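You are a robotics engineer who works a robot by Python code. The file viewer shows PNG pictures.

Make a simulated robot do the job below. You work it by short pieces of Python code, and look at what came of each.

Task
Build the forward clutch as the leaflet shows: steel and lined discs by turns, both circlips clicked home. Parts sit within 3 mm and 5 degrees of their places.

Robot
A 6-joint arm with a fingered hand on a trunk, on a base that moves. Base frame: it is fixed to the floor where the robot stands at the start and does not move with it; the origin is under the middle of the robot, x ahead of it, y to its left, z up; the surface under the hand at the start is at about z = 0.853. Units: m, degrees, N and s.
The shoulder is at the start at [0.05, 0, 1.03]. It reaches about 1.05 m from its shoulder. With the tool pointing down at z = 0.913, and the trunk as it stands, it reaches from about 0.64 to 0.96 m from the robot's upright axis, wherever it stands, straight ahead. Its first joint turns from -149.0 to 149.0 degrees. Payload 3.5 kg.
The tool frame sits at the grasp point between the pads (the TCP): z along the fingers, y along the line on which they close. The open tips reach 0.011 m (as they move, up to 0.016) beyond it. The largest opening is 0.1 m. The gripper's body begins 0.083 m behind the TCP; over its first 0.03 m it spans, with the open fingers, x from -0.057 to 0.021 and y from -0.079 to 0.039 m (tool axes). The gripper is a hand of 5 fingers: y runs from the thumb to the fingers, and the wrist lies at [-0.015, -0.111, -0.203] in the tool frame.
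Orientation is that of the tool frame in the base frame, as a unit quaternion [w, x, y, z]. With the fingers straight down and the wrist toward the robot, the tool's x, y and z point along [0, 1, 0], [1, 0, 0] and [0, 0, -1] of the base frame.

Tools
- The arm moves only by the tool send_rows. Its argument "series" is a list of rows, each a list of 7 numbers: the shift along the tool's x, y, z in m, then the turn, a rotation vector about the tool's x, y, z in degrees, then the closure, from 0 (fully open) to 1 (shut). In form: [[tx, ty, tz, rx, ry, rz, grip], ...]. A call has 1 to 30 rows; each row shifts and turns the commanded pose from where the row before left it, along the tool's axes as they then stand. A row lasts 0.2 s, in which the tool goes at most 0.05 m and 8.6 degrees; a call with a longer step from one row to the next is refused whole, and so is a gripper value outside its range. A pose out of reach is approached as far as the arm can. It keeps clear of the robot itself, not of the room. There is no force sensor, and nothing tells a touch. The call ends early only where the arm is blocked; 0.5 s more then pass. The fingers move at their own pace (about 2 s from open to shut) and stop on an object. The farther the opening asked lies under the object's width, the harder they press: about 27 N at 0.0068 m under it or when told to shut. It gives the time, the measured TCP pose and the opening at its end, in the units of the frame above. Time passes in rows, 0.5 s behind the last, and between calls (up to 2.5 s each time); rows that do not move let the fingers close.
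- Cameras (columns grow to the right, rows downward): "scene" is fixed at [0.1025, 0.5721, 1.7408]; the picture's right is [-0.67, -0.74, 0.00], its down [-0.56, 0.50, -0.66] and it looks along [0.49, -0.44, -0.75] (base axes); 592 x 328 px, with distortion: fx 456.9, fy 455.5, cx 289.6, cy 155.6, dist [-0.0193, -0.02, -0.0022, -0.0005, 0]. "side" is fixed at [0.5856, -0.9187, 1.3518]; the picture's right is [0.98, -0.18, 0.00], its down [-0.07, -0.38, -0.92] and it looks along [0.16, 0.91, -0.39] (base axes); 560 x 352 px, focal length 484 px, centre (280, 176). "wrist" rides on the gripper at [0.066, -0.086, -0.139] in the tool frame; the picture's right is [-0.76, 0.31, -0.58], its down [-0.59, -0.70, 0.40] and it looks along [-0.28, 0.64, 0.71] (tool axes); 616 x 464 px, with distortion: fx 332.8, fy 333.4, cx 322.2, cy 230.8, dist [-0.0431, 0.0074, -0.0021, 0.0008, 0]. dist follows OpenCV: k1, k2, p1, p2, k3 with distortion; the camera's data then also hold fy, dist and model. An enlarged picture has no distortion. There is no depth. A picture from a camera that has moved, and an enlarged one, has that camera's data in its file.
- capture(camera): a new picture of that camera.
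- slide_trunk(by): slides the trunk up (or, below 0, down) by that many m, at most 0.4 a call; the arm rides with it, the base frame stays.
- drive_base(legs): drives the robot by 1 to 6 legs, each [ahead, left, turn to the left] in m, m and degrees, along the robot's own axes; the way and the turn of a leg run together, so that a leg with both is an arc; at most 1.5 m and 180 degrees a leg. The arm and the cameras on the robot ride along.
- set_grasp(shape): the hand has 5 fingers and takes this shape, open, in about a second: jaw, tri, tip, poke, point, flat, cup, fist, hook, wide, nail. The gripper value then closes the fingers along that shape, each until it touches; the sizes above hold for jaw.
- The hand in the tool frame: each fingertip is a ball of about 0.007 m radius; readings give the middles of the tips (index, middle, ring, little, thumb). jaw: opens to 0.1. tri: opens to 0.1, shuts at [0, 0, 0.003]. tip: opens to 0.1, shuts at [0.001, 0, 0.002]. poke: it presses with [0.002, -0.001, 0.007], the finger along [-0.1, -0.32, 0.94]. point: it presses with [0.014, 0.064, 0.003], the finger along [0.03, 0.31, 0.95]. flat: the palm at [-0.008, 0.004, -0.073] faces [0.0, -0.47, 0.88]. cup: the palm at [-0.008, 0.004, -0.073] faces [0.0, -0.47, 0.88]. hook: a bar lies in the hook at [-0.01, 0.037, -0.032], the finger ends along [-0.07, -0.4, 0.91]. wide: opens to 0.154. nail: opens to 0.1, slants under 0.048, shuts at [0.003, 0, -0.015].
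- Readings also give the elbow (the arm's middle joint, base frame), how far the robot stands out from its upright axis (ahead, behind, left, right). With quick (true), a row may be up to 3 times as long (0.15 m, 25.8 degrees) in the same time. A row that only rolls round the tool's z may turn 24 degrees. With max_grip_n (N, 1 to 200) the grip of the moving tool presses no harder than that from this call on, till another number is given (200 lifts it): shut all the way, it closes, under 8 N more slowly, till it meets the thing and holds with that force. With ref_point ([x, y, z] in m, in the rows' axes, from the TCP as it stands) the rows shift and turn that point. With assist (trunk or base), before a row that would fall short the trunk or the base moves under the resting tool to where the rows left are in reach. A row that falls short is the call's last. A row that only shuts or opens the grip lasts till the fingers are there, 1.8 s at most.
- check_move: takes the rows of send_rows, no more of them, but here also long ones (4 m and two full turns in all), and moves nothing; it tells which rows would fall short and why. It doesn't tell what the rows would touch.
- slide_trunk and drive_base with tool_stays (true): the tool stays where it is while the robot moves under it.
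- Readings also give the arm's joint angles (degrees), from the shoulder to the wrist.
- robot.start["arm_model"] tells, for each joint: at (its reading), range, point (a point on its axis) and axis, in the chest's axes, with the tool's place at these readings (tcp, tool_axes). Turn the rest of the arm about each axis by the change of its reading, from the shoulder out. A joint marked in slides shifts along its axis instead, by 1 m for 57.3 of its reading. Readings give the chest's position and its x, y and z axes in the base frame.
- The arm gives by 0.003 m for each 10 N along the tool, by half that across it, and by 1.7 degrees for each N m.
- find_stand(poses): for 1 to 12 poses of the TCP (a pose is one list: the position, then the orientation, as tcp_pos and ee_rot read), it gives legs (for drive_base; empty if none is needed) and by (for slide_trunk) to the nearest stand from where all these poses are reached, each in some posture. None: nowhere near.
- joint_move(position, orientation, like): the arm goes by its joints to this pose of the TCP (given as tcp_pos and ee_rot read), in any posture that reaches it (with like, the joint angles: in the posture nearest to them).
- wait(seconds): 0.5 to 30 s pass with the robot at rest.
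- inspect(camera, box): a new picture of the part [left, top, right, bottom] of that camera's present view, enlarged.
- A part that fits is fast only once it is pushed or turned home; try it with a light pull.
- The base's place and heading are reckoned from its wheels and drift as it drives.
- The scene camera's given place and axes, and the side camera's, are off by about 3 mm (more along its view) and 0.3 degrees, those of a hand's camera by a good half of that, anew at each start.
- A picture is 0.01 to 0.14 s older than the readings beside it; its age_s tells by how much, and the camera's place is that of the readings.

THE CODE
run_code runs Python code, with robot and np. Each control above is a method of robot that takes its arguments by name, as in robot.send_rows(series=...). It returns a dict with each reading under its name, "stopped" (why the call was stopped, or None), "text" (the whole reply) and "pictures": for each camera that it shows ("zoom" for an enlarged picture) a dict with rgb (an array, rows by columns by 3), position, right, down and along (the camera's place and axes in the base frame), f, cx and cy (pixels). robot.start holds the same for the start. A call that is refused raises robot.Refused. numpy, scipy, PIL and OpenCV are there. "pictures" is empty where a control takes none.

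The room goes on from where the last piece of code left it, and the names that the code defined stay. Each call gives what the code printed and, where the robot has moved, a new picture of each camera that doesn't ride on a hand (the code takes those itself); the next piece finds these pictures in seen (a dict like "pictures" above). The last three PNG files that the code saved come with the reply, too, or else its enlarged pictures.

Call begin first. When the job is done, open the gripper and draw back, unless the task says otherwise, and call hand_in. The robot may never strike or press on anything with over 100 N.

Request:
begin()

```text
The code runs in /workdir/runs/start0.
t: 0.0
tcp_pos: [0.7289, -0.1495, 1.1239]
ee_rot: [0.001, 0.707, 0.707, 0.0]
finger_gap: 0.0997
shape: jaw
fingertips: [[0.0062, 0.0547, 0.0], [-0.0104, 0.0565, 0.0045], [-0.0277, 0.0567, -0.0004], [-0.0433, 0.0529, -0.0209], [0.0002, -0.0581, 0.0021]]
joint angles: [16.2, 116.8, 0.0, 10.4, 9.8, -81.1, -14.6]
elbow: [0.5295, -0.1394, 1.2849]
trunk travel left (down, up): [-0.525, 0.185]
robot x, y, heading: [0.001, -0.0014, 0.2]
stands out: [0.799, 0.31, 0.31, 0.31]
chest position: [0.0009, -0.0001, 1.0299]
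chest axes: [[1.0, 0.0, -0.0008], [0.0, 1.0, -0.0003], [0.0008, 0.0003, 1.0]]
at 0 s; pictures: scene, side
```

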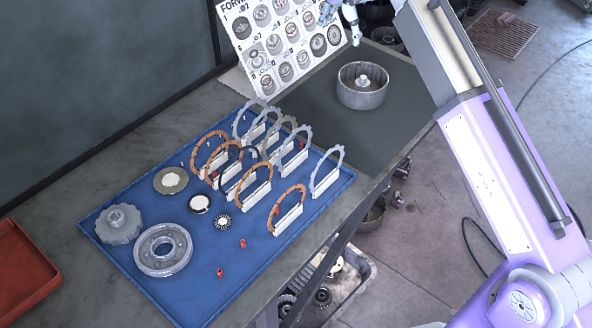

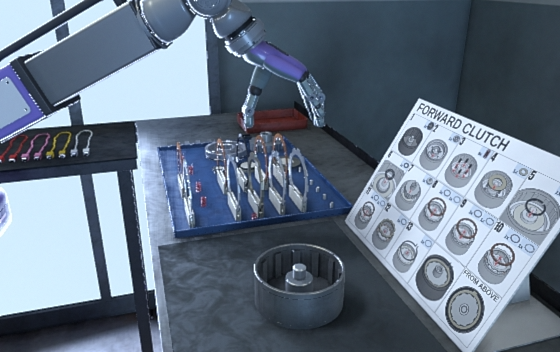

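```python
import pprint
print({k:(v if k not in('pictures','text') else None) for k,v in robot.start.items()})
from PIL import Image
r=robot.inspect(camera='side',box=[340,90,560,352])
print(r['text'])
r=robot.inspect(camera='scene',box=[70,90,370,328])
r=robot.capture(camera='wrist')
Image.fromarray(r['pictures']['wrist']['rgb']).save('w.png')
print({k:v for k,v in r['pictures']['wrist'].items() if k!='rgb'})
```

```text
{'stopped': None, 'text': None, 't': 0.0, 'tcp_pos': [0.7289, -0.1495, 1.1239], 'ee_rot': [0.001, 0.707, 0.707, 0.0], 'finger_gap': 0.0997, 'shape': 'jaw', 'fingertips': [[0.0062, 0.0547, 0.0], [-0.0104, 0.0565, 0.0045], [-0.0277, 0.0567, -0.0004], [-0.0433, 0.0529, -0.0209], [0.0002, -0.0581, 0.0021]], 'joint angles': [16.2, 116.8, 0.0, 10.4, 9.8, -81.1, -14.6], 'elbow': [0.5295, -0.1394, 1.2849], 'trunk travel left (down, up)': [-0.525, 0.185], 'robot x, y, heading': [0.001, -0.0014, 0.2], 'stands out': [0.799, 0.31, 0.31, 0.31], 'chest position': [0.0009, -0.0001, 1.0299], 'chest axes': [[1.0, 0.0, -0.0008], [0.0, 1.0, -0.0003], [0.0008, 0.0003, 1.0]], 'pictures': None, 'arm_model': {'at': [16.23, 116.83, 0.0, 10.36, 9.8, -81.07, -14.62], 'range': [[-147.0, 147.0], [38.0, 138.0], [0.0, 0.0], [0.0, 19.0], [-164.0, 164.0], [-115.0, 115.0], [-172.0, 172.0]], 'point': [[0.0493, -0.0002, -0.1296], [0.0492, -0.0003, 0.0004], [0.3575, -0.0901, 0.1631], [0.5294, -0.1403, 0.2539], [0.5294, -0.1403, 0.2539], [0.6151, -0.1652, 0.2991], [0.6542, -0.1652, 0.2472]], 'axis': [[0.0008, 0.0003, -1.0], [-0.2796, -0.9601, -0.0005], [0.0, 0.0, 0.0], [0.8564, -0.2496, 0.452], [0.8564, -0.2496, 0.452], [-0.2016, -0.9676, -0.1524], [0.6025, 0.0002, -0.7981]], 'slides': [False, False, False, True, False, False, False], 'tcp': [0.7265, -0.1502, 0.0962], 'tool_axes': [[0.0001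, 1.0, 0.0002], [1.0, -0.0001, 0.0009], [0.0009, 0.0002, -1.0]]}}
1.34 times; it has an f, cx and cy of its own
{'position': array([ 0.6424, -0.0844,  1.2652]), 'right': array([ 0.3061, -0.7572,  0.577 ]), 'down': array([-0.7042, -0.588 , -0.3979]), 'along': array([ 0.6406, -0.2845, -0.7132]), 'f': 332.8, 'cx': 322.2, 'cy': 230.8, 'fy': 333.4, 'dist': array([-0.0431,  0.0074, -0.0021,  0.0008,  0.    ]), 'model': 'radial', 'age_s': 0.021}
at 0 s; pictures: w.png
```

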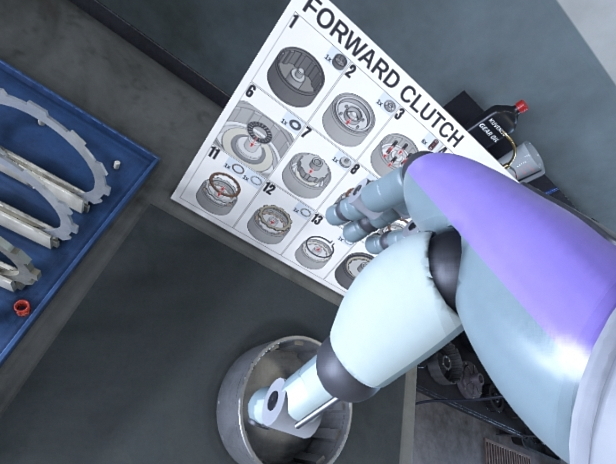

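```python
def Z(cam,box,name,scale=1):
    r=robot.inspect(camera=cam,box=box)
    p=r['pictures']['zoom']
    im=Image.fromarray(p['rgb'])
    if scale!=1: im=im.resize((int(im.width*scale),int(im.height*scale)),Image.LANCZOS)
    im.save(name)
    print(name,p['rgb'].shape,r['text'][:100])
    return p
Z('side',[385,95,485,190],'a.png',2)
Z('side',[460,130,560,240],'b.png',2)
Z('side',[345,160,460,270],'c.png',2);
```

```text
a.png (352, 560, 3) 3.70 times; it has an f, cx and cy of its own
b.png (352, 560, 3) 3.20 times; it has an f, cx and cy of its own
c.png (352, 560, 3) 3.20 times; it has an f, cx and cy of its own
at 0 s; pictures: a.png, b.png, c.png
```

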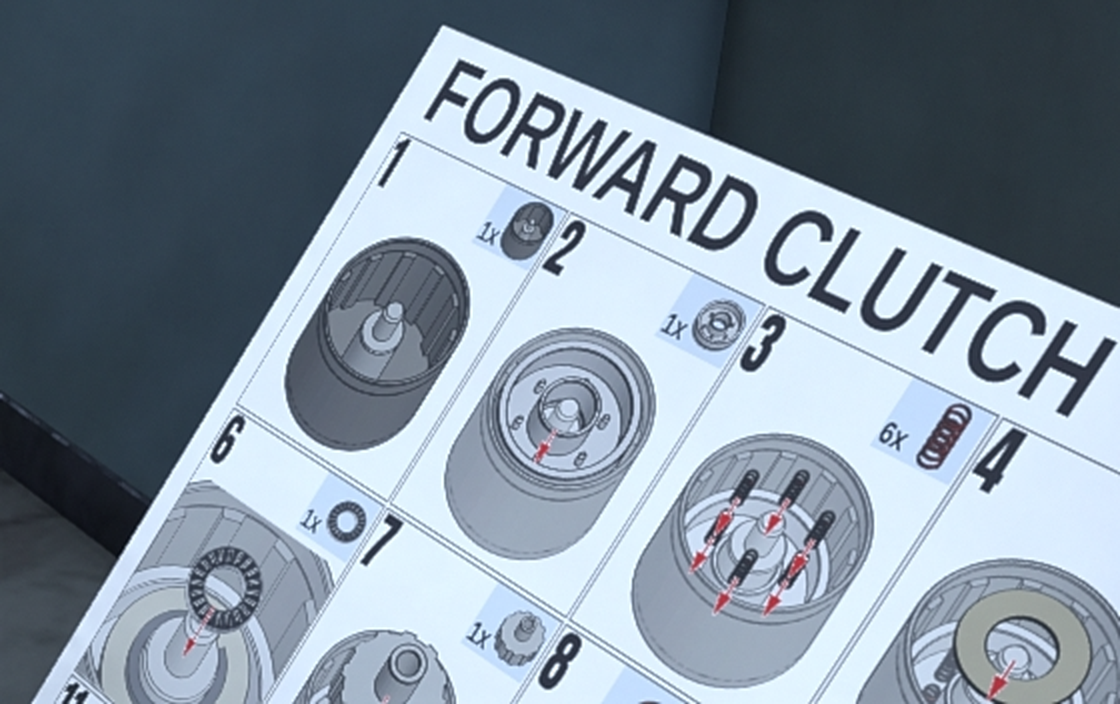

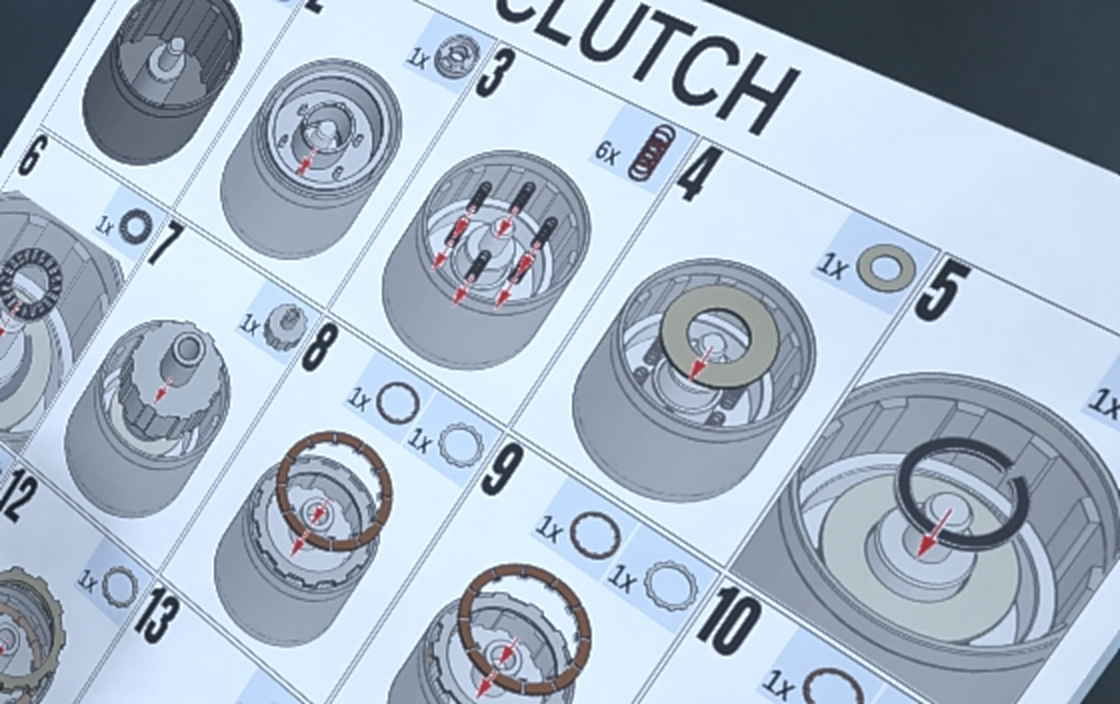

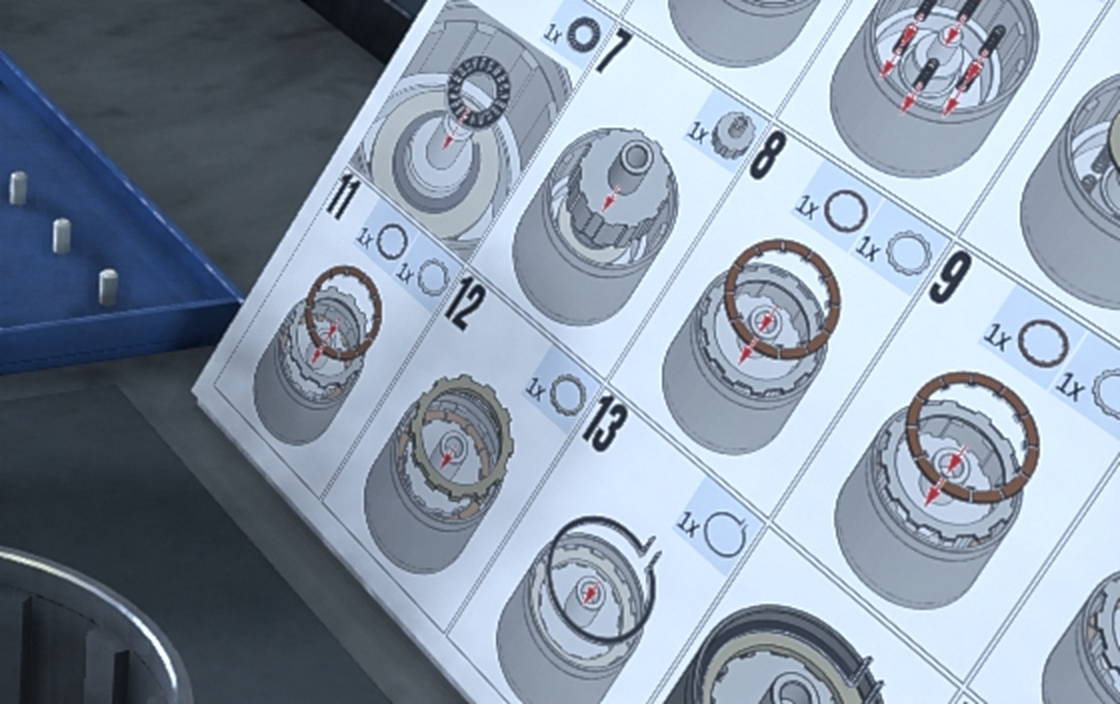

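```python
Z('side',[400,230,530,345],'a.png',2)
Z('scene',[75,150,260,320],'b.png',2)
Z('scene',[180,90,360,240],'c.png',2);
```

```text
a.png (352, 560, 3) 3.06 times; it has an f, cx and cy of its own
b.png (328, 592, 3) 1.90 times; it has an f, cx and cy of its own
c.png (328, 592, 3) 2.18 times; it has an f, cx and cy of its own
at 0 s; pictures: a.png, b.png, c.png
```

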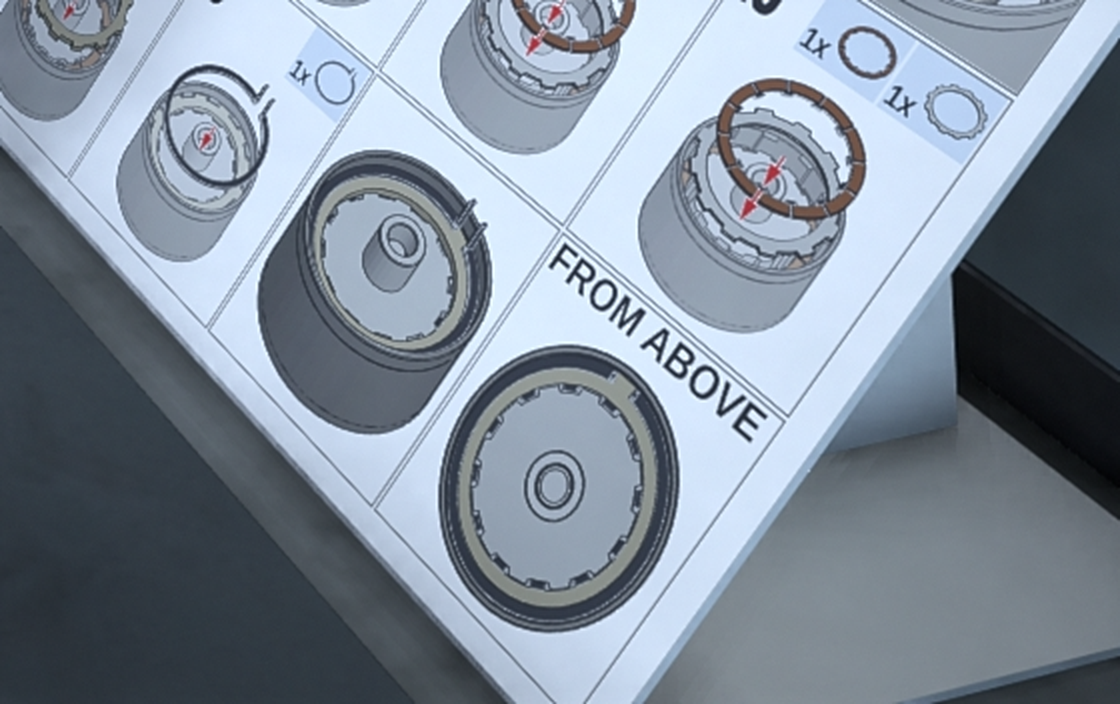

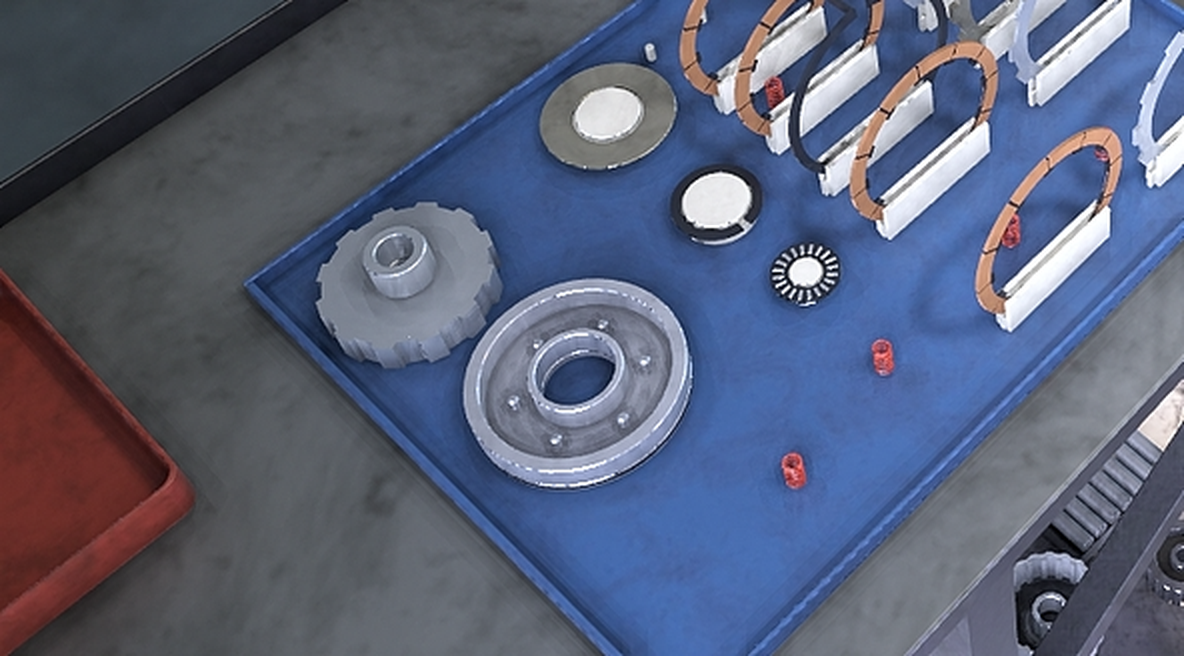

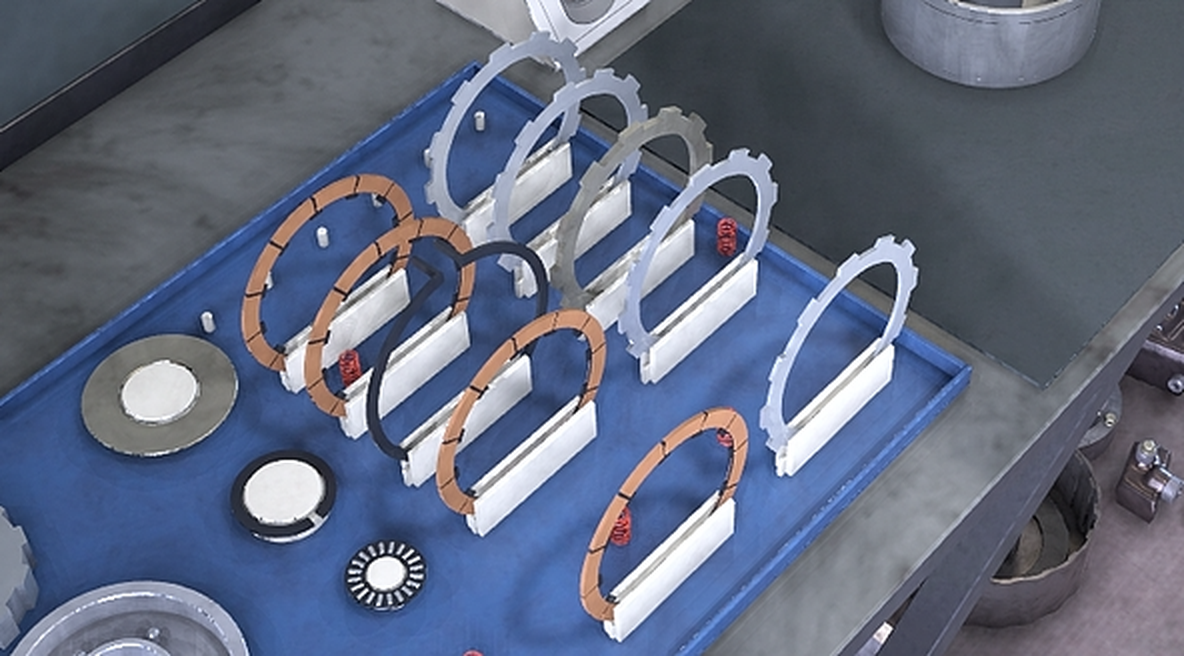

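```python
Z('side',[160,125,260,230],'a.png',2)
Z('side',[230,130,340,230],'b.png',2)
Z('side',[240,235,360,335],'c.png',2);
```

```text
a.png (352, 560, 3) 3.35 times; it has an f, cx and cy of its own
b.png (352, 560, 3) 3.52 times; it has an f, cx and cy of its own
c.png (352, 560, 3) 3.52 times; it has an f, cx and cy of its own
at 0 s; pictures: a.png, b.png, c.png
```

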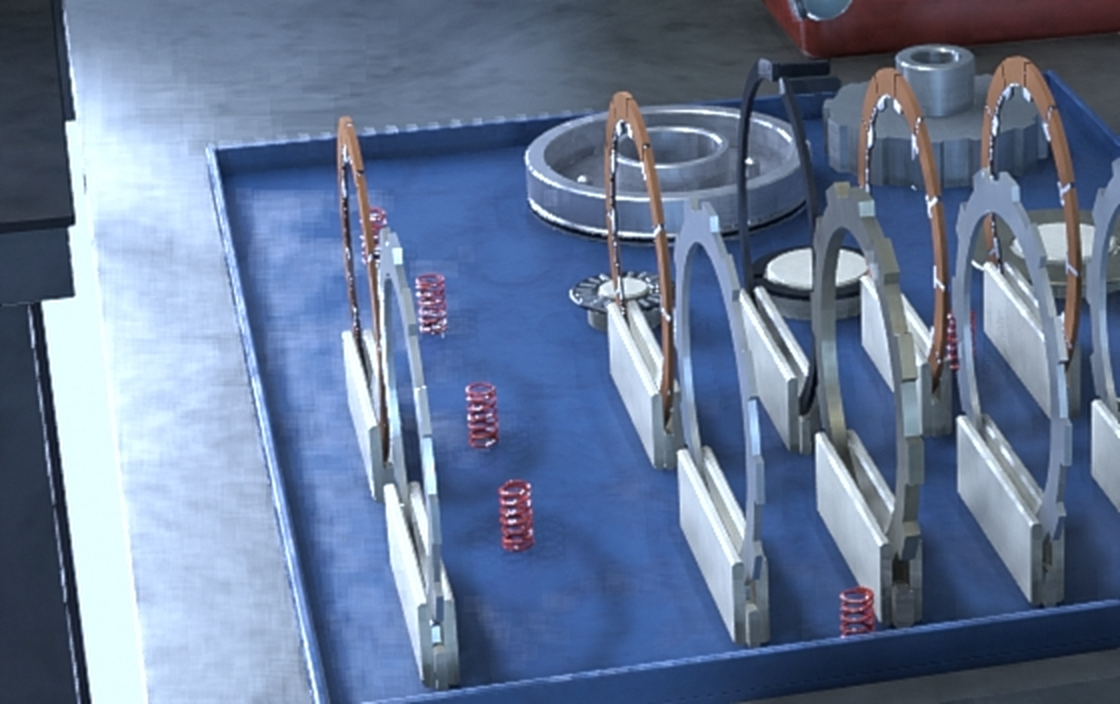

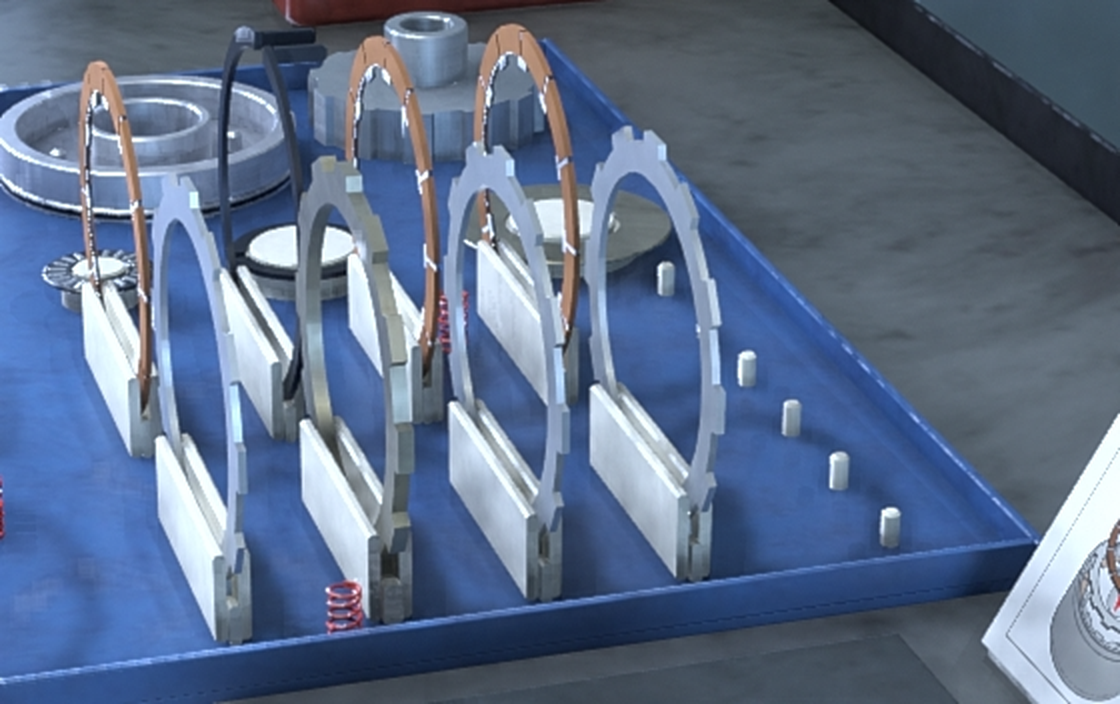

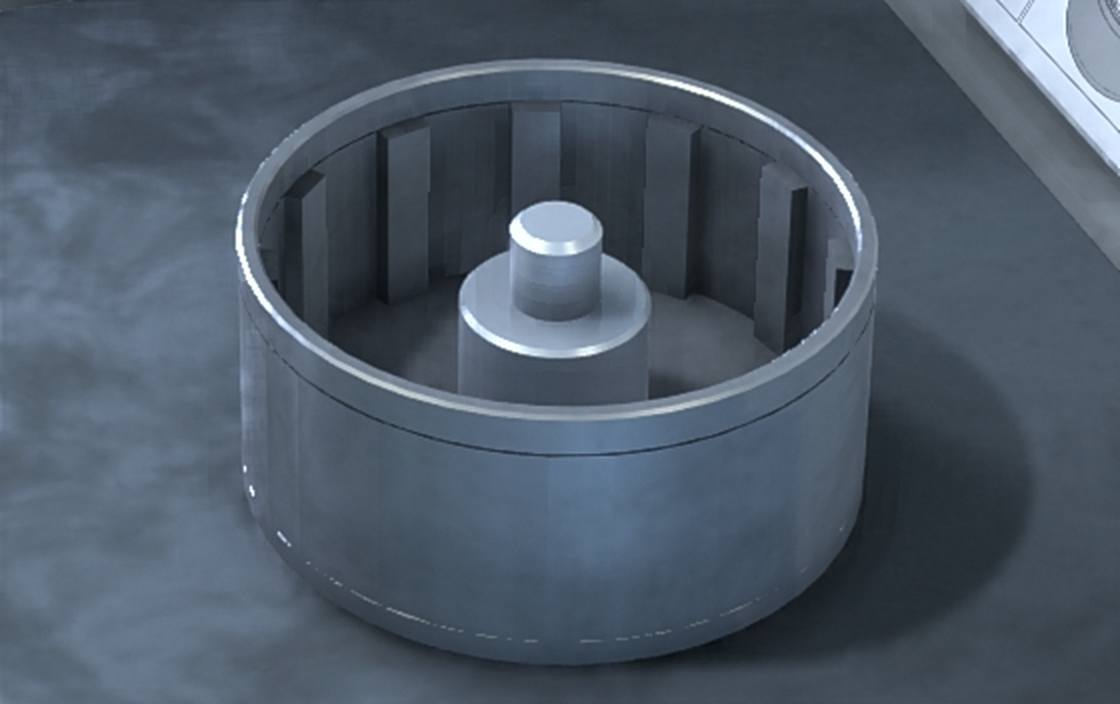

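```python
import cv2, time
from scipy.spatial.transform import Rotation as Rot
from PIL import ImageDraw
np.set_printoptions(precision=4,suppress=True,linewidth=160)
def camK(p):
    K=np.array([[p['f'],0,p['cx']],[0,p.get('fy',p['f']),p['cy']],[0,0,1.]])
    d=p.get('dist',None)
    d=np.zeros(5) if d is None else np.array(d,float)
    return K,d
def camR(p):
    M=np.array([p['right'],p['down'],p['along']],float)
    U,S,Vt=np.linalg.svd(M); return U@Vt
def proj(p,X):
    X=np.atleast_2d(np.array(X,float)); K,d=camK(p)
    Xc=(X-np.array(p['position']))@camR(p).T
    uv,_=cv2.projectPoints(Xc.reshape(-1,1,3),np.zeros(3),np.zeros(3),K,d)
    return uv.reshape(-1,2)
def rays(p,uv):
    uv=np.atleast_2d(np.array(uv,float)); K,d=camK(p)
    n=cv2.undistortPoints(uv.reshape(-1,1,2),K,d).reshape(-1,2)
    D=np.c_[n,np.ones(len(n))]@camR(p)
    return D/np.linalg.norm(D,axis=1)[:,None]
def onz(p,uv,z):
    D=rays(p,uv); o=np.array(p['position'])
    return (o+D*((z-o[2])/D[:,2])[:,None]).squeeze()
def onplane(p,uv,P,n):
    D=rays(p,uv); o=np.array(p['position']); n=np.array(n,float)
    return (o+D*(((np.array(P)-o)@n)/(D@n))[:,None]).squeeze()
def tri(*obs):
    A=np.zeros((3,3));b=np.zeros(3);L=[]
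    for p,uv in obs:
        d=rays(p,uv)[0];o=np.array(p['position']);M=np.eye(3)-np.outer(d,d);A+=M;b+=M@o;L.append((M,o))
    X=np.linalg.solve(A,b)
    return X,[round(float(np.linalg.norm(M@(X-o))),4) for M,o in L]
S0=robot.start['pictures']
for k in S0: print(k,{a:b for a,b in S0[k].items() if a!='rgb'})
pd1=Z('side',[240,235,360,335],'c.png',2)
pd2=Z('scene',[320,50,410,120],'d.png',2)
print({a:b for a,b in pd1.items() if a!='rgb'})
```

```text
scene {'position': array([0.1025, 0.5721, 1.7408]), 'right': array([-0.6685, -0.7437,  0.    ]), 'down': array([-0.5563,  0.5   , -0.6637]), 'along': array([ 0.4936, -0.4437, -0.748 ]), 'f': 456.9, 'cx': 289.6, 'cy': 155.6, 'fy': 455.5, 'dist': array([-0.0193, -0.02  , -0.0022, -0.0005,  0.    ]), 'model': 'radial', 'age_s': 0.114}
wrist {'position': array([ 0.6424, -0.0844,  1.2652]), 'right': array([ 0.3061, -0.7572,  0.577 ]), 'down': array([-0.7042, -0.588 , -0.3979]), 'along': array([ 0.6406, -0.2845, -0.7132]), 'f': 332.8, 'cx': 322.2, 'cy': 230.8, 'fy': 333.4, 'dist': array([-0.0431,  0.0074, -0.0021,  0.0008,  0.    ]), 'model': 'radial', 'age_s': 0.021}
side {'position': array([ 0.5856, -0.9187,  1.3518]), 'right': array([ 0.9844, -0.1762,  0.    ]), 'down': array([-0.0683, -0.3818, -0.9217]), 'along': array([ 0.1624,  0.9073, -0.3879]), 'f': 483.6, 'cx': 280.0, 'cy': 176.0, 'age_s': 0.1}
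c.png (352, 560, 3) 3.52 times; it has an f, cx and cy of its own
d.png (328, 592, 3) 4.67 times; it has an f, cx and cy of its own
{'position': array([ 0.5856, -0.9187,  1.3518]), 'right': array([ 0.9844, -0.1762,  0.    ]), 'down': array([-0.0683, -0.3818, -0.9217]), 'along': array([ 0.1624,  0.9073, -0.3879]), 'f': 1702.1, 'cx': 209.6, 'cy': -207.7, 'age_s': 0.1}
at 0 s; pictures: c.png, d.png
```

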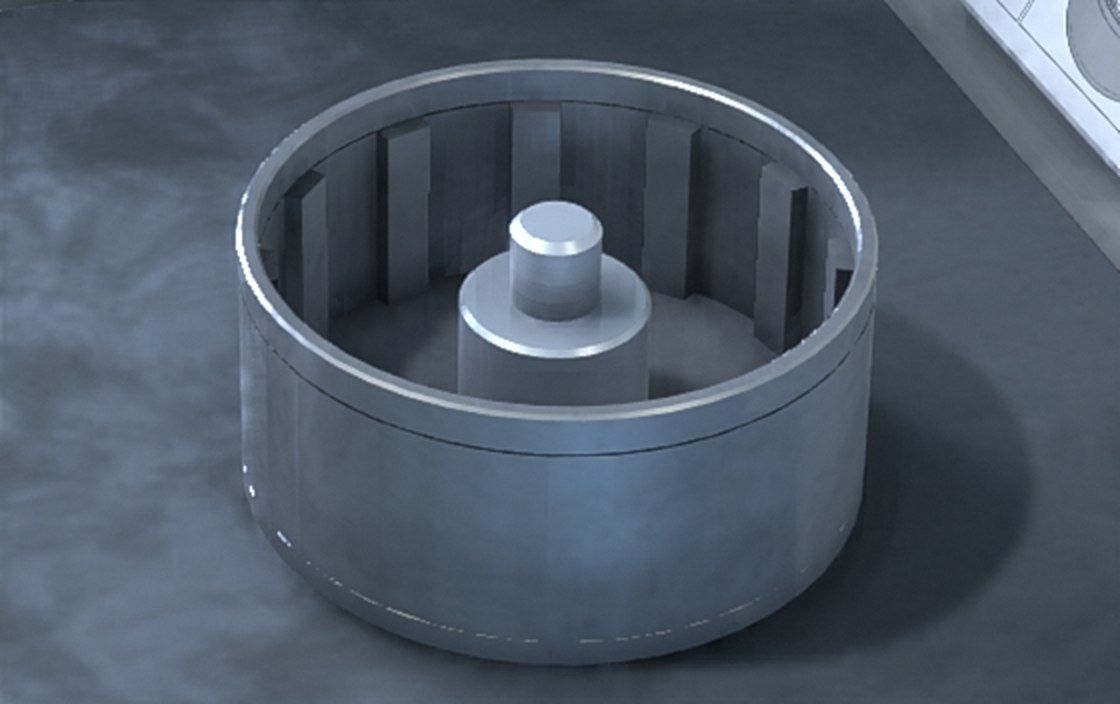

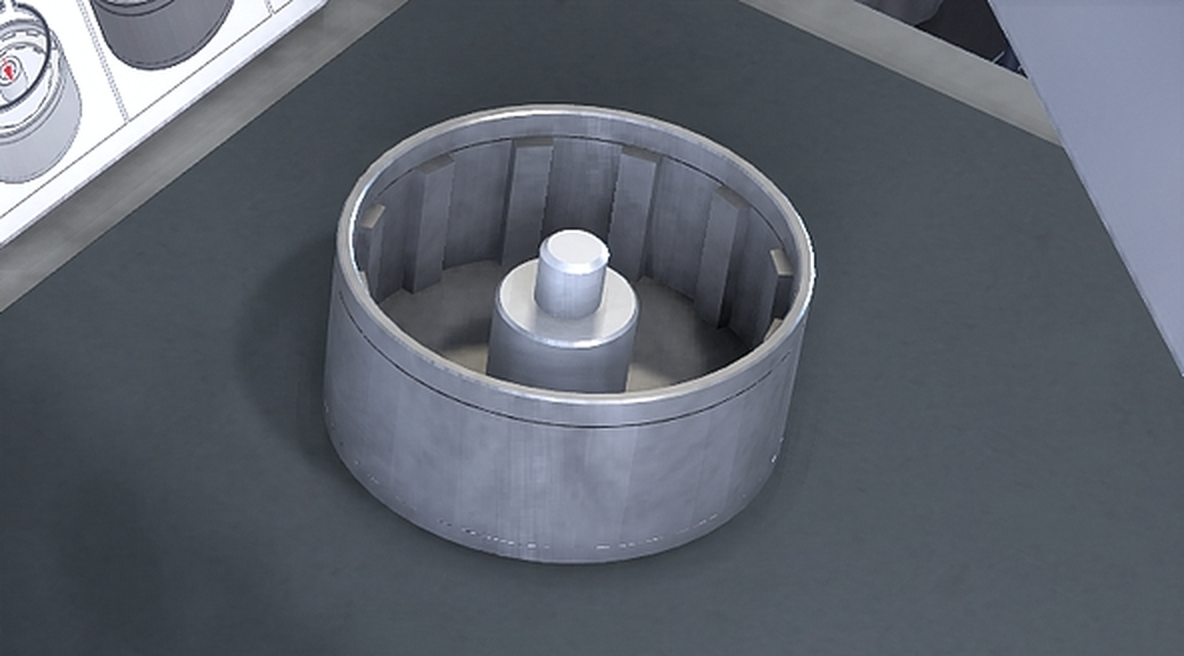

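```python
h=lambda u,v:(u/2-.25,v/2-.25)
X,e=tri((pd1,h(556,221)),(pd2,h(575,247)));print('post top',X,e)
X,e=tri((pd1,h(555,299)),(pd2,h(568,299)));print('shoulder',X,e)
X,e=tri((pd1,h(556,237)),(pd2,h(575,252)));print('rim ctr',X,e)
print(onz(pd1,[h(236,237),h(878,245),h(556,58),h(556,420)],X[2]))
sc=S0['scene'];sd=S0['side']
for n,uv,z in [('piston',(162,249),.875),('hub',(115,214),.90),('ret',(171,180),.87),('clip',(199,203),.87),('brg',(222,221),.87),('s1',(220,272),.865),('s2',(243,243),.865),('trayc',(77,225),.865),('trayc2',(357,175),.865),('trayc3',(244,104),.865)]:
    print(n,onz(sc,uv,z))
```

```text
post top [ 0.7318 -0.2757  0.917 ] [0.0005, 0.0005]
shoulder [ 0.7319 -0.2763  0.8963] [0.0004, 0.0004]
rim ctr [ 0.732  -0.2769  0.9139] [0.0, 0.0]
[[ 0.6602 -0.264   0.9139]
 [ 0.8033 -0.2929  0.9139]
 [ 0.7488 -0.1996  0.9139]
 [ 0.7176 -0.3433  0.9139]]
piston [0.6567 0.4426 0.875 ]
hub [0.7865 0.4774 0.9   ]
ret [0.8108 0.3238 0.87  ]
clip [0.708  0.3122 0.87  ]
brg [0.6317 0.302  0.87  ]
s1 [0.5346 0.3796 0.865 ]
s2 [0.5575 0.3005 0.865 ]
trayc [0.8452 0.5528 0.865 ]
trayc2 [ 0.5212 -0.0283  0.865 ]
trayc3 [0.9138 0.0175 0.865 ]
at 0 s; pictures: none, as the robot has not moved
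```

```python
def q2R(q): return Rot.from_quat([q[1],q[2],q[3],q[0]]).as_matrix()
def R2q(R):
    x,y,z,w=Rot.from_matrix(R).as_quat(); return [float(w),float(x),float(y),float(z)]
Rdown=np.array([[0,1,0],[1,0,0],[0,0,-1.]]).T
def Rz(a): return Rot.from_euler('z',a,degrees=True).as_matrix()
def Ry(a): return Rot.from_euler('y',a,degrees=True).as_matrix()
def Rx(a): return Rot.from_euler('x',a,degrees=True).as_matrix()
ST={'p':np.array(robot.start['tcp_pos']),'R':q2R(robot.start['ee_rot']),'g':0.0,'r':robot.start}
def upd(r,sync=False):
    ST['r']=r
    ST['mp']=np.array(r['tcp_pos']);ST['mR']=q2R(r['ee_rot'])
    if sync: ST['p']=ST['mp'].copy();ST['R']=ST['mR'].copy()
    return r
upd(robot.start)
def show(r=None):
    r=r or ST['r']
    dr=Rot.from_matrix(ST['mR']@ST['R'].T).as_rotvec(degrees=True)
    print('t',r['t'],'tcp',ST['mp'],'err mm',np.round((ST['mp']-ST['p'])*1000,1),'rot err',np.round(dr,1),'gap',r['finger_gap'],'J',r['joint angles'],'stopped',r['stopped'])
def tips(r=None,world=True):
    r=r or ST['r']; T=np.array(r['fingertips'])
    return T@q2R(r['ee_rot']).T+np.array(r['tcp_pos']) if world else T
for s in ['tri','tip','nail','wide']:
    r=upd(robot.set_grasp(shape=s)); print(s,r['finger_gap'],r['fingertips'])
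    for g in (0.25,0.5,0.75,0.9,1.0):
        r=upd(robot.send_rows(series=[[0,0,0,0,0,0,g]])); print('  ',g,r['finger_gap'],r['fingertips'])
print(r['text'])
```

```text
tri 0.0998 [[0.0089, 0.0544, 0.0001], [-0.0085, 0.0571, 0.0035], [-0.0243, -0.0146, -0.0347], [-0.0345, -0.0139, -0.0428], [0.0002, -0.0581, 0.0021]]
   0.25 0.0746 [[0.0085, 0.0447, 0.0029], [-0.0092, 0.0436, 0.0043], [-0.0235, -0.017, -0.0409], [-0.033, -0.0161, -0.0496], [-0.0005, -0.0451, 0.0025]]
   0.5 0.0516 [[0.0084, 0.032, 0.0039], [-0.0089, 0.0321, 0.0044], [-0.0239, -0.017, -0.0408], [-0.033, -0.0161, -0.0496], [0.0005, -0.0325, 0.0032]]
   0.75 0.0239 [[0.0093, 0.0191, 0.0046], [-0.008, 0.0187, 0.0039], [-0.0228, -0.0172, -0.041], [-0.0345, -0.0168, -0.0475], [-0.0004, -0.0188, 0.0017]]
   0.9 0.0107 [[0.0073, 0.0123, 0.0033], [-0.0088, 0.0126, 0.0044], [-0.0235, -0.0166, -0.0412], [-0.0329, -0.0165, -0.0496], [-0.0003, -0.0118, 0.003]]
   1.0 0.0003 [[0.0091, 0.0087, 0.0023], [-0.009, 0.0039, 0.0033], [-0.0246, -0.0156, -0.0403], [-0.0329, -0.0165, -0.0496], [0.0004, -0.0049, 0.0025]]
tip 0.099 [[0.0013, 0.054, 0.0], [-0.0099, -0.0117, -0.0276], [-0.0246, -0.0156, -0.0403], [-0.0329, -0.0165, -0.0496], [-0.0001, -0.055, 0.0036]]
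   0.25 0.0755 [[0.001, 0.0433, 0.0027], [-0.0094, -0.0113, -0.0316], [-0.0223, -0.0174, -0.0406], [-0.0329, -0.0165, -0.0496], [0.0004, -0.0454, 0.0035]]
   0.5 0.0499 [[0.0001, 0.0298, 0.0044], [-0.0081, -0.0118, -0.0328], [-0.0223, -0.0174, -0.0406], [-0.0329, -0.0165, -0.0496], [-0.0003, -0.0326, 0.0035]]
   0.75 0.0264 [[-0.0003, 0.0189, 0.0038], [-0.0086, -0.0119, -0.0316], [-0.0223, -0.0174, -0.0406], [-0.0329, -0.0165, -0.0496], [-0.0007, -0.0188, 0.003]]
   0.9 0.0111 [[0.0014, 0.0113, 0.0027], [-0.0086, -0.0119, -0.0316], [-0.0232, -0.0158, -0.0415], [-0.0329, -0.0165, -0.0496], [-0.0002, -0.0117, 0.0018]]
   1.0 0.0 [[0.0016, 0.0053, 0.0015], [-0.0092, -0.011, -0.0317], [-0.0232, -0.0158, -0.0415], [-0.0329, -0.0165, -0.0496], [0.0015, -0.0074, 0.0043]]
nail 0.0976 [[0.0009, 0.0513, 0.0007], [-0.0085, -0.0128, -0.033], [-0.023, -0.0169, -0.0414], [-0.0322, -0.0159, -0.0503], [-0.0011, -0.0527, 0.004]]
   0.25 0.0709 [[-0.0001, 0.0439, 0.0017], [-0.0087, -0.0105, -0.0317], [-0.023, -0.0162, -0.0408], [-0.033, -0.0164, -0.049], [-0.0006, -0.046, 0.0023]]
   0.5 0.0502 [[0.001, 0.0313, -0.0119], [-0.0092, -0.0124, -0.0325], [-0.024, -0.0166, -0.041], [-0.033, -0.0164, -0.049], [-0.0003, -0.0328, -0.0123]]
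   0.75 0.0246 [[0.0028, 0.0193, -0.0141], [-0.0083, -0.011, -0.032], [-0.0229, -0.0163, -0.0416], [-0.033, -0.0164, -0.049], [0.0023, -0.0197, -0.0149]]
   0.9 0.0094 [[0.0043, 0.0119, -0.0154], [-0.0078, -0.0121, -0.0323], [-0.0244, -0.0163, -0.0411], [-0.033, -0.0164, -0.049], [0.0027, -0.0127, -0.0152]]
   1.0 0.0001 [[0.0048, 0.0056, -0.017], [-0.0078, -0.0121, -0.0323], [-0.0246, -0.0175, -0.0398], [-0.033, -0.0164, -0.049], [0.0021, -0.006, -0.0134]]
wide 0.1504 [[0.0054, 0.0779, -0.0159], [-0.0109, 0.0775, -0.0119], [-0.0293, 0.075, -0.0127], [-0.048, 0.0692, -0.0344], [-0.0008, -0.083, -0.0122]]
   0.25 0.1142 [[0.0058, 0.0632, -0.0037], [-0.0107, 0.0644, 0.0001], [-0.0272, 0.0662, -0.004], [-0.0437, 0.0611, -0.0256], [0.0003, -0.0645, -0.0005]]
   0.5 0.0747 [[0.0064, 0.0398, 0.0038], [-0.0114, 0.0448, 0.0046], [-0.0274, 0.0465, 0.0], [-0.0429, 0.0459, -0.0163], [0.0002, -0.0397, 0.0043]]
   0.75 0.0385 [[0.0055, 0.0246, 0.0033], [-0.0113, 0.0258, 0.004], [-0.0275, 0.0265, 0.0004], [-0.043, 0.0278, -0.0124], [0.0008, -0.0257, 0.0026]]
   0.9 0.014 [[0.0063, 0.0142, 0.0043], [-0.011, 0.014, 0.0042], [-0.0266, 0.0148, 0.0002], [-0.0414, 0.0168, -0.0109], [-0.0006, -0.0113, 0.0018]]
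   1.0 0.0001 [[0.0061, 0.0084, 0.0024], [-0.0107, 0.0038, 0.0042], [-0.0264, 0.0034, 0.0011], [-0.0429, 0.0071, -0.0115], [0.0, -0.0045, 0.0027]]
t: 35.0
tcp_pos: [0.7284, -0.149, 1.1252]
ee_rot: [0.0, 0.707, 0.707, 0.0]
finger_gap: 0.0001
shape: wide
fingertips: [[0.0061, 0.0084, 0.0024], [-0.0107, 0.0038, 0.0042], [-0.0264, 0.0034, 0.0011], [-0.0429, 0.0071, -0.0115], [0.0, -0.0045, 0.0027]]
joint angles: [16.2, 116.9, 0.0, 10.3, 9.8, -81.2, -14.6]
elbow: [0.5312, -0.1424, 1.2867]
joints allow a turn about the tool's z of: [100.0, -40.0]
trunk travel left (down, up): [-0.525, 0.185]
robot x, y, heading: [0.001, -0.0014, 0.2]
stands out: [0.769, 0.31, 0.31, 0.31]
chest position: [0.0009, -0.0001, 1.0299]
chest axes: [[1.0, 0.0, -0.0008], [0.0, 1.0, -0.0003], [0.0008, 0.0003, 1.0]]
at 35 s; pictures: scene, side
```

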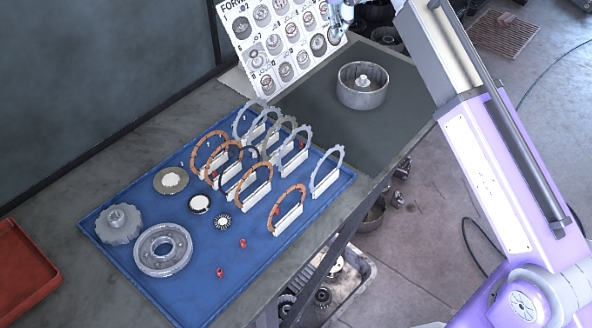

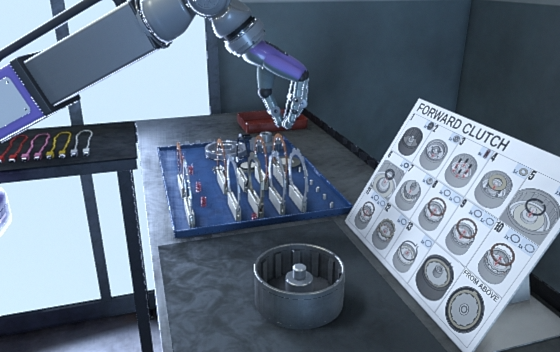

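```python
def mkrows(p0,R0,p1,R1,g,step=0.04,rstep=7.5,g0=None):
    d=np.array(p1)-p0; rv=Rot.from_matrix(R0.T@R1).as_rotvec()
    n=int(max(1,np.ceil(np.linalg.norm(d)/step-1e-9),np.ceil(np.degrees(np.linalg.norm(rv))/rstep-1e-9)))
    rows=[];Rc=R0
    for i in range(n):
        gi=g if g0 is None else g0+(g-g0)*(i+1)/n
        rows.append([*(Rc.T@d/n).tolist(),*np.degrees(rv/n).tolist(),float(gi)])
        Rc=Rc@Rot.from_rotvec(rv/n).as_matrix()
    return rows
def send(rows,**kw):
    r=None
    for i in range(0,len(rows),30):
        ch=rows[i:i+30]
        r=robot.send_rows(series=ch,**kw)
        for w in ch:
            ST['p']=ST['p']+ST['R']@np.array(w[:3]); ST['R']=ST['R']@Rot.from_rotvec(w[3:6],degrees=True).as_matrix(); ST['g']=w[6]
        upd(r)
        if r['stopped']:
            print('STOPPED:',r['stopped']); upd(r,sync=True); return r
    return r
def mv(p=None,R=None,g=None,step=0.04,rstep=7.5,d=None,quiet=False,**kw):
    p=ST['p'].copy() if p is None else np.array(p,float)
    if d is not None: p=p+np.array(d,float)
    R=ST['R'] if R is None else R
    g=ST['g'] if g is None else g
    r=send(mkrows(ST['p'],ST['R'],p,R,g,step,rstep),**kw)
    if not quiet: show()
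    return r
def grip(g,n=1,quiet=False,**kw):
    r=send([[0,0,0,0,0,0,float(g)]]*n,**kw)
    if not quiet: print('gap',r['finger_gap'],'tips',r['fingertips'][0],r['fingertips'][1],r['fingertips'][4])
    return r
def shape(s):
    r=upd(robot.set_grasp(shape=s)); ST['g']=0.0; return r
def chk(*poses):
    p,R=ST['p'],ST['R'];rows=[]
    for p1,R1 in poses:
        rows.append([*(R.T@(np.array(p1)-p)).tolist(),*Rot.from_matrix(R.T@R1).as_rotvec(degrees=True).tolist(),0]);p,R=np.array(p1),R1
    return robot.check_move(series=rows)['text']
def Zat(cam,X,half,name=None,scale=2):
    base=S0[cam] if cam!='wrist' else wristcam()
    uv=proj(base,X)[0]; H,W=S0[cam]['rgb'].shape[:2]
    dist=(np.array(X)-base['position'])@base['along']
    hh=half*base['f']/dist; hw=hh*W/H
    hw=min(hw,W/2);hh=min(hh,H/2)
    u=min(max(uv[0],hw),W-hw);v=min(max(uv[1],hh),H-hh)
    p=robot.inspect(camera=cam,box=[int(round(u-hw)),int(round(v-hh)),int(round(u+hw)),int(round(v+hh))])['pictures']['zoom']
    if name: save(p,name,scale)
    return p
def save(p,name,scale=1):
    im=Image.fromarray(p['rgb'] if isinstance(p,dict) else p)
    if scale!=1: im=im.resize((int(im.width*scale),int(im.height*scale)),Image.LANCZOS)
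    im.save(name)
R_s=q2R(robot.start['ee_rot']);w0=S0['wrist']
WC={'pos':R_s.T@(w0['position']-np.array(robot.start['tcp_pos'])),'R':camR(w0)@R_s}
def wristcam(p=None,R=None):
    p=ST['mp'] if p is None else p;R=ST['mR'] if R is None else R
    M=WC['R']@R.T
    c=dict(w0);c.update(position=p+R@WC['pos'],right=M[0],down=M[1],along=M[2]);return c
def cap(cam='wrist'):
    return robot.capture(camera=cam)['pictures'][cam]
print(WC)
ims=[]
for s,g in [('tip',0.5),('nail',0.8),('tri',0.5),('wide',0.0)]:
    shape(s);grip(g)
    p=Zat('side',ST['mp']+[0,0,0.05],0.08);ims.append(p['rgb'])
    w=cap(); save(w,f'w_{s}.png')
save(np.vstack([np.hstack(ims[:2]),np.hstack(ims[2:])]),'a.png')
```

```text
{'pos': array([ 0.0649, -0.0863, -0.1415]), 'R': array([[-0.758 ,  0.307 , -0.5755],
       [-0.5874, -0.7048,  0.3978],
       [-0.2835,  0.6396,  0.7145]])}
gap 0.0492 tips [0.0002, 0.0305, 0.004] [-0.0092, -0.0123, -0.0326] [0.0006, -0.0327, 0.0021]
gap 0.0196 tips [0.0035, 0.0171, -0.0135] [-0.0095, -0.0104, -0.0328] [0.0024, -0.0173, -0.0152]
gap 0.0485 tips [0.0082, 0.0307, 0.0047] [-0.0092, 0.03, 0.0044] [-0.0003, -0.0291, 0.0029]
gap 0.1533 tips [0.0064, 0.0819, -0.02] [-0.0107, 0.0841, -0.0158] [0.0004, -0.0852, -0.014]
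at 45 s; pictures: scene, side, w_tri.png, w_wide.png, a.png
```

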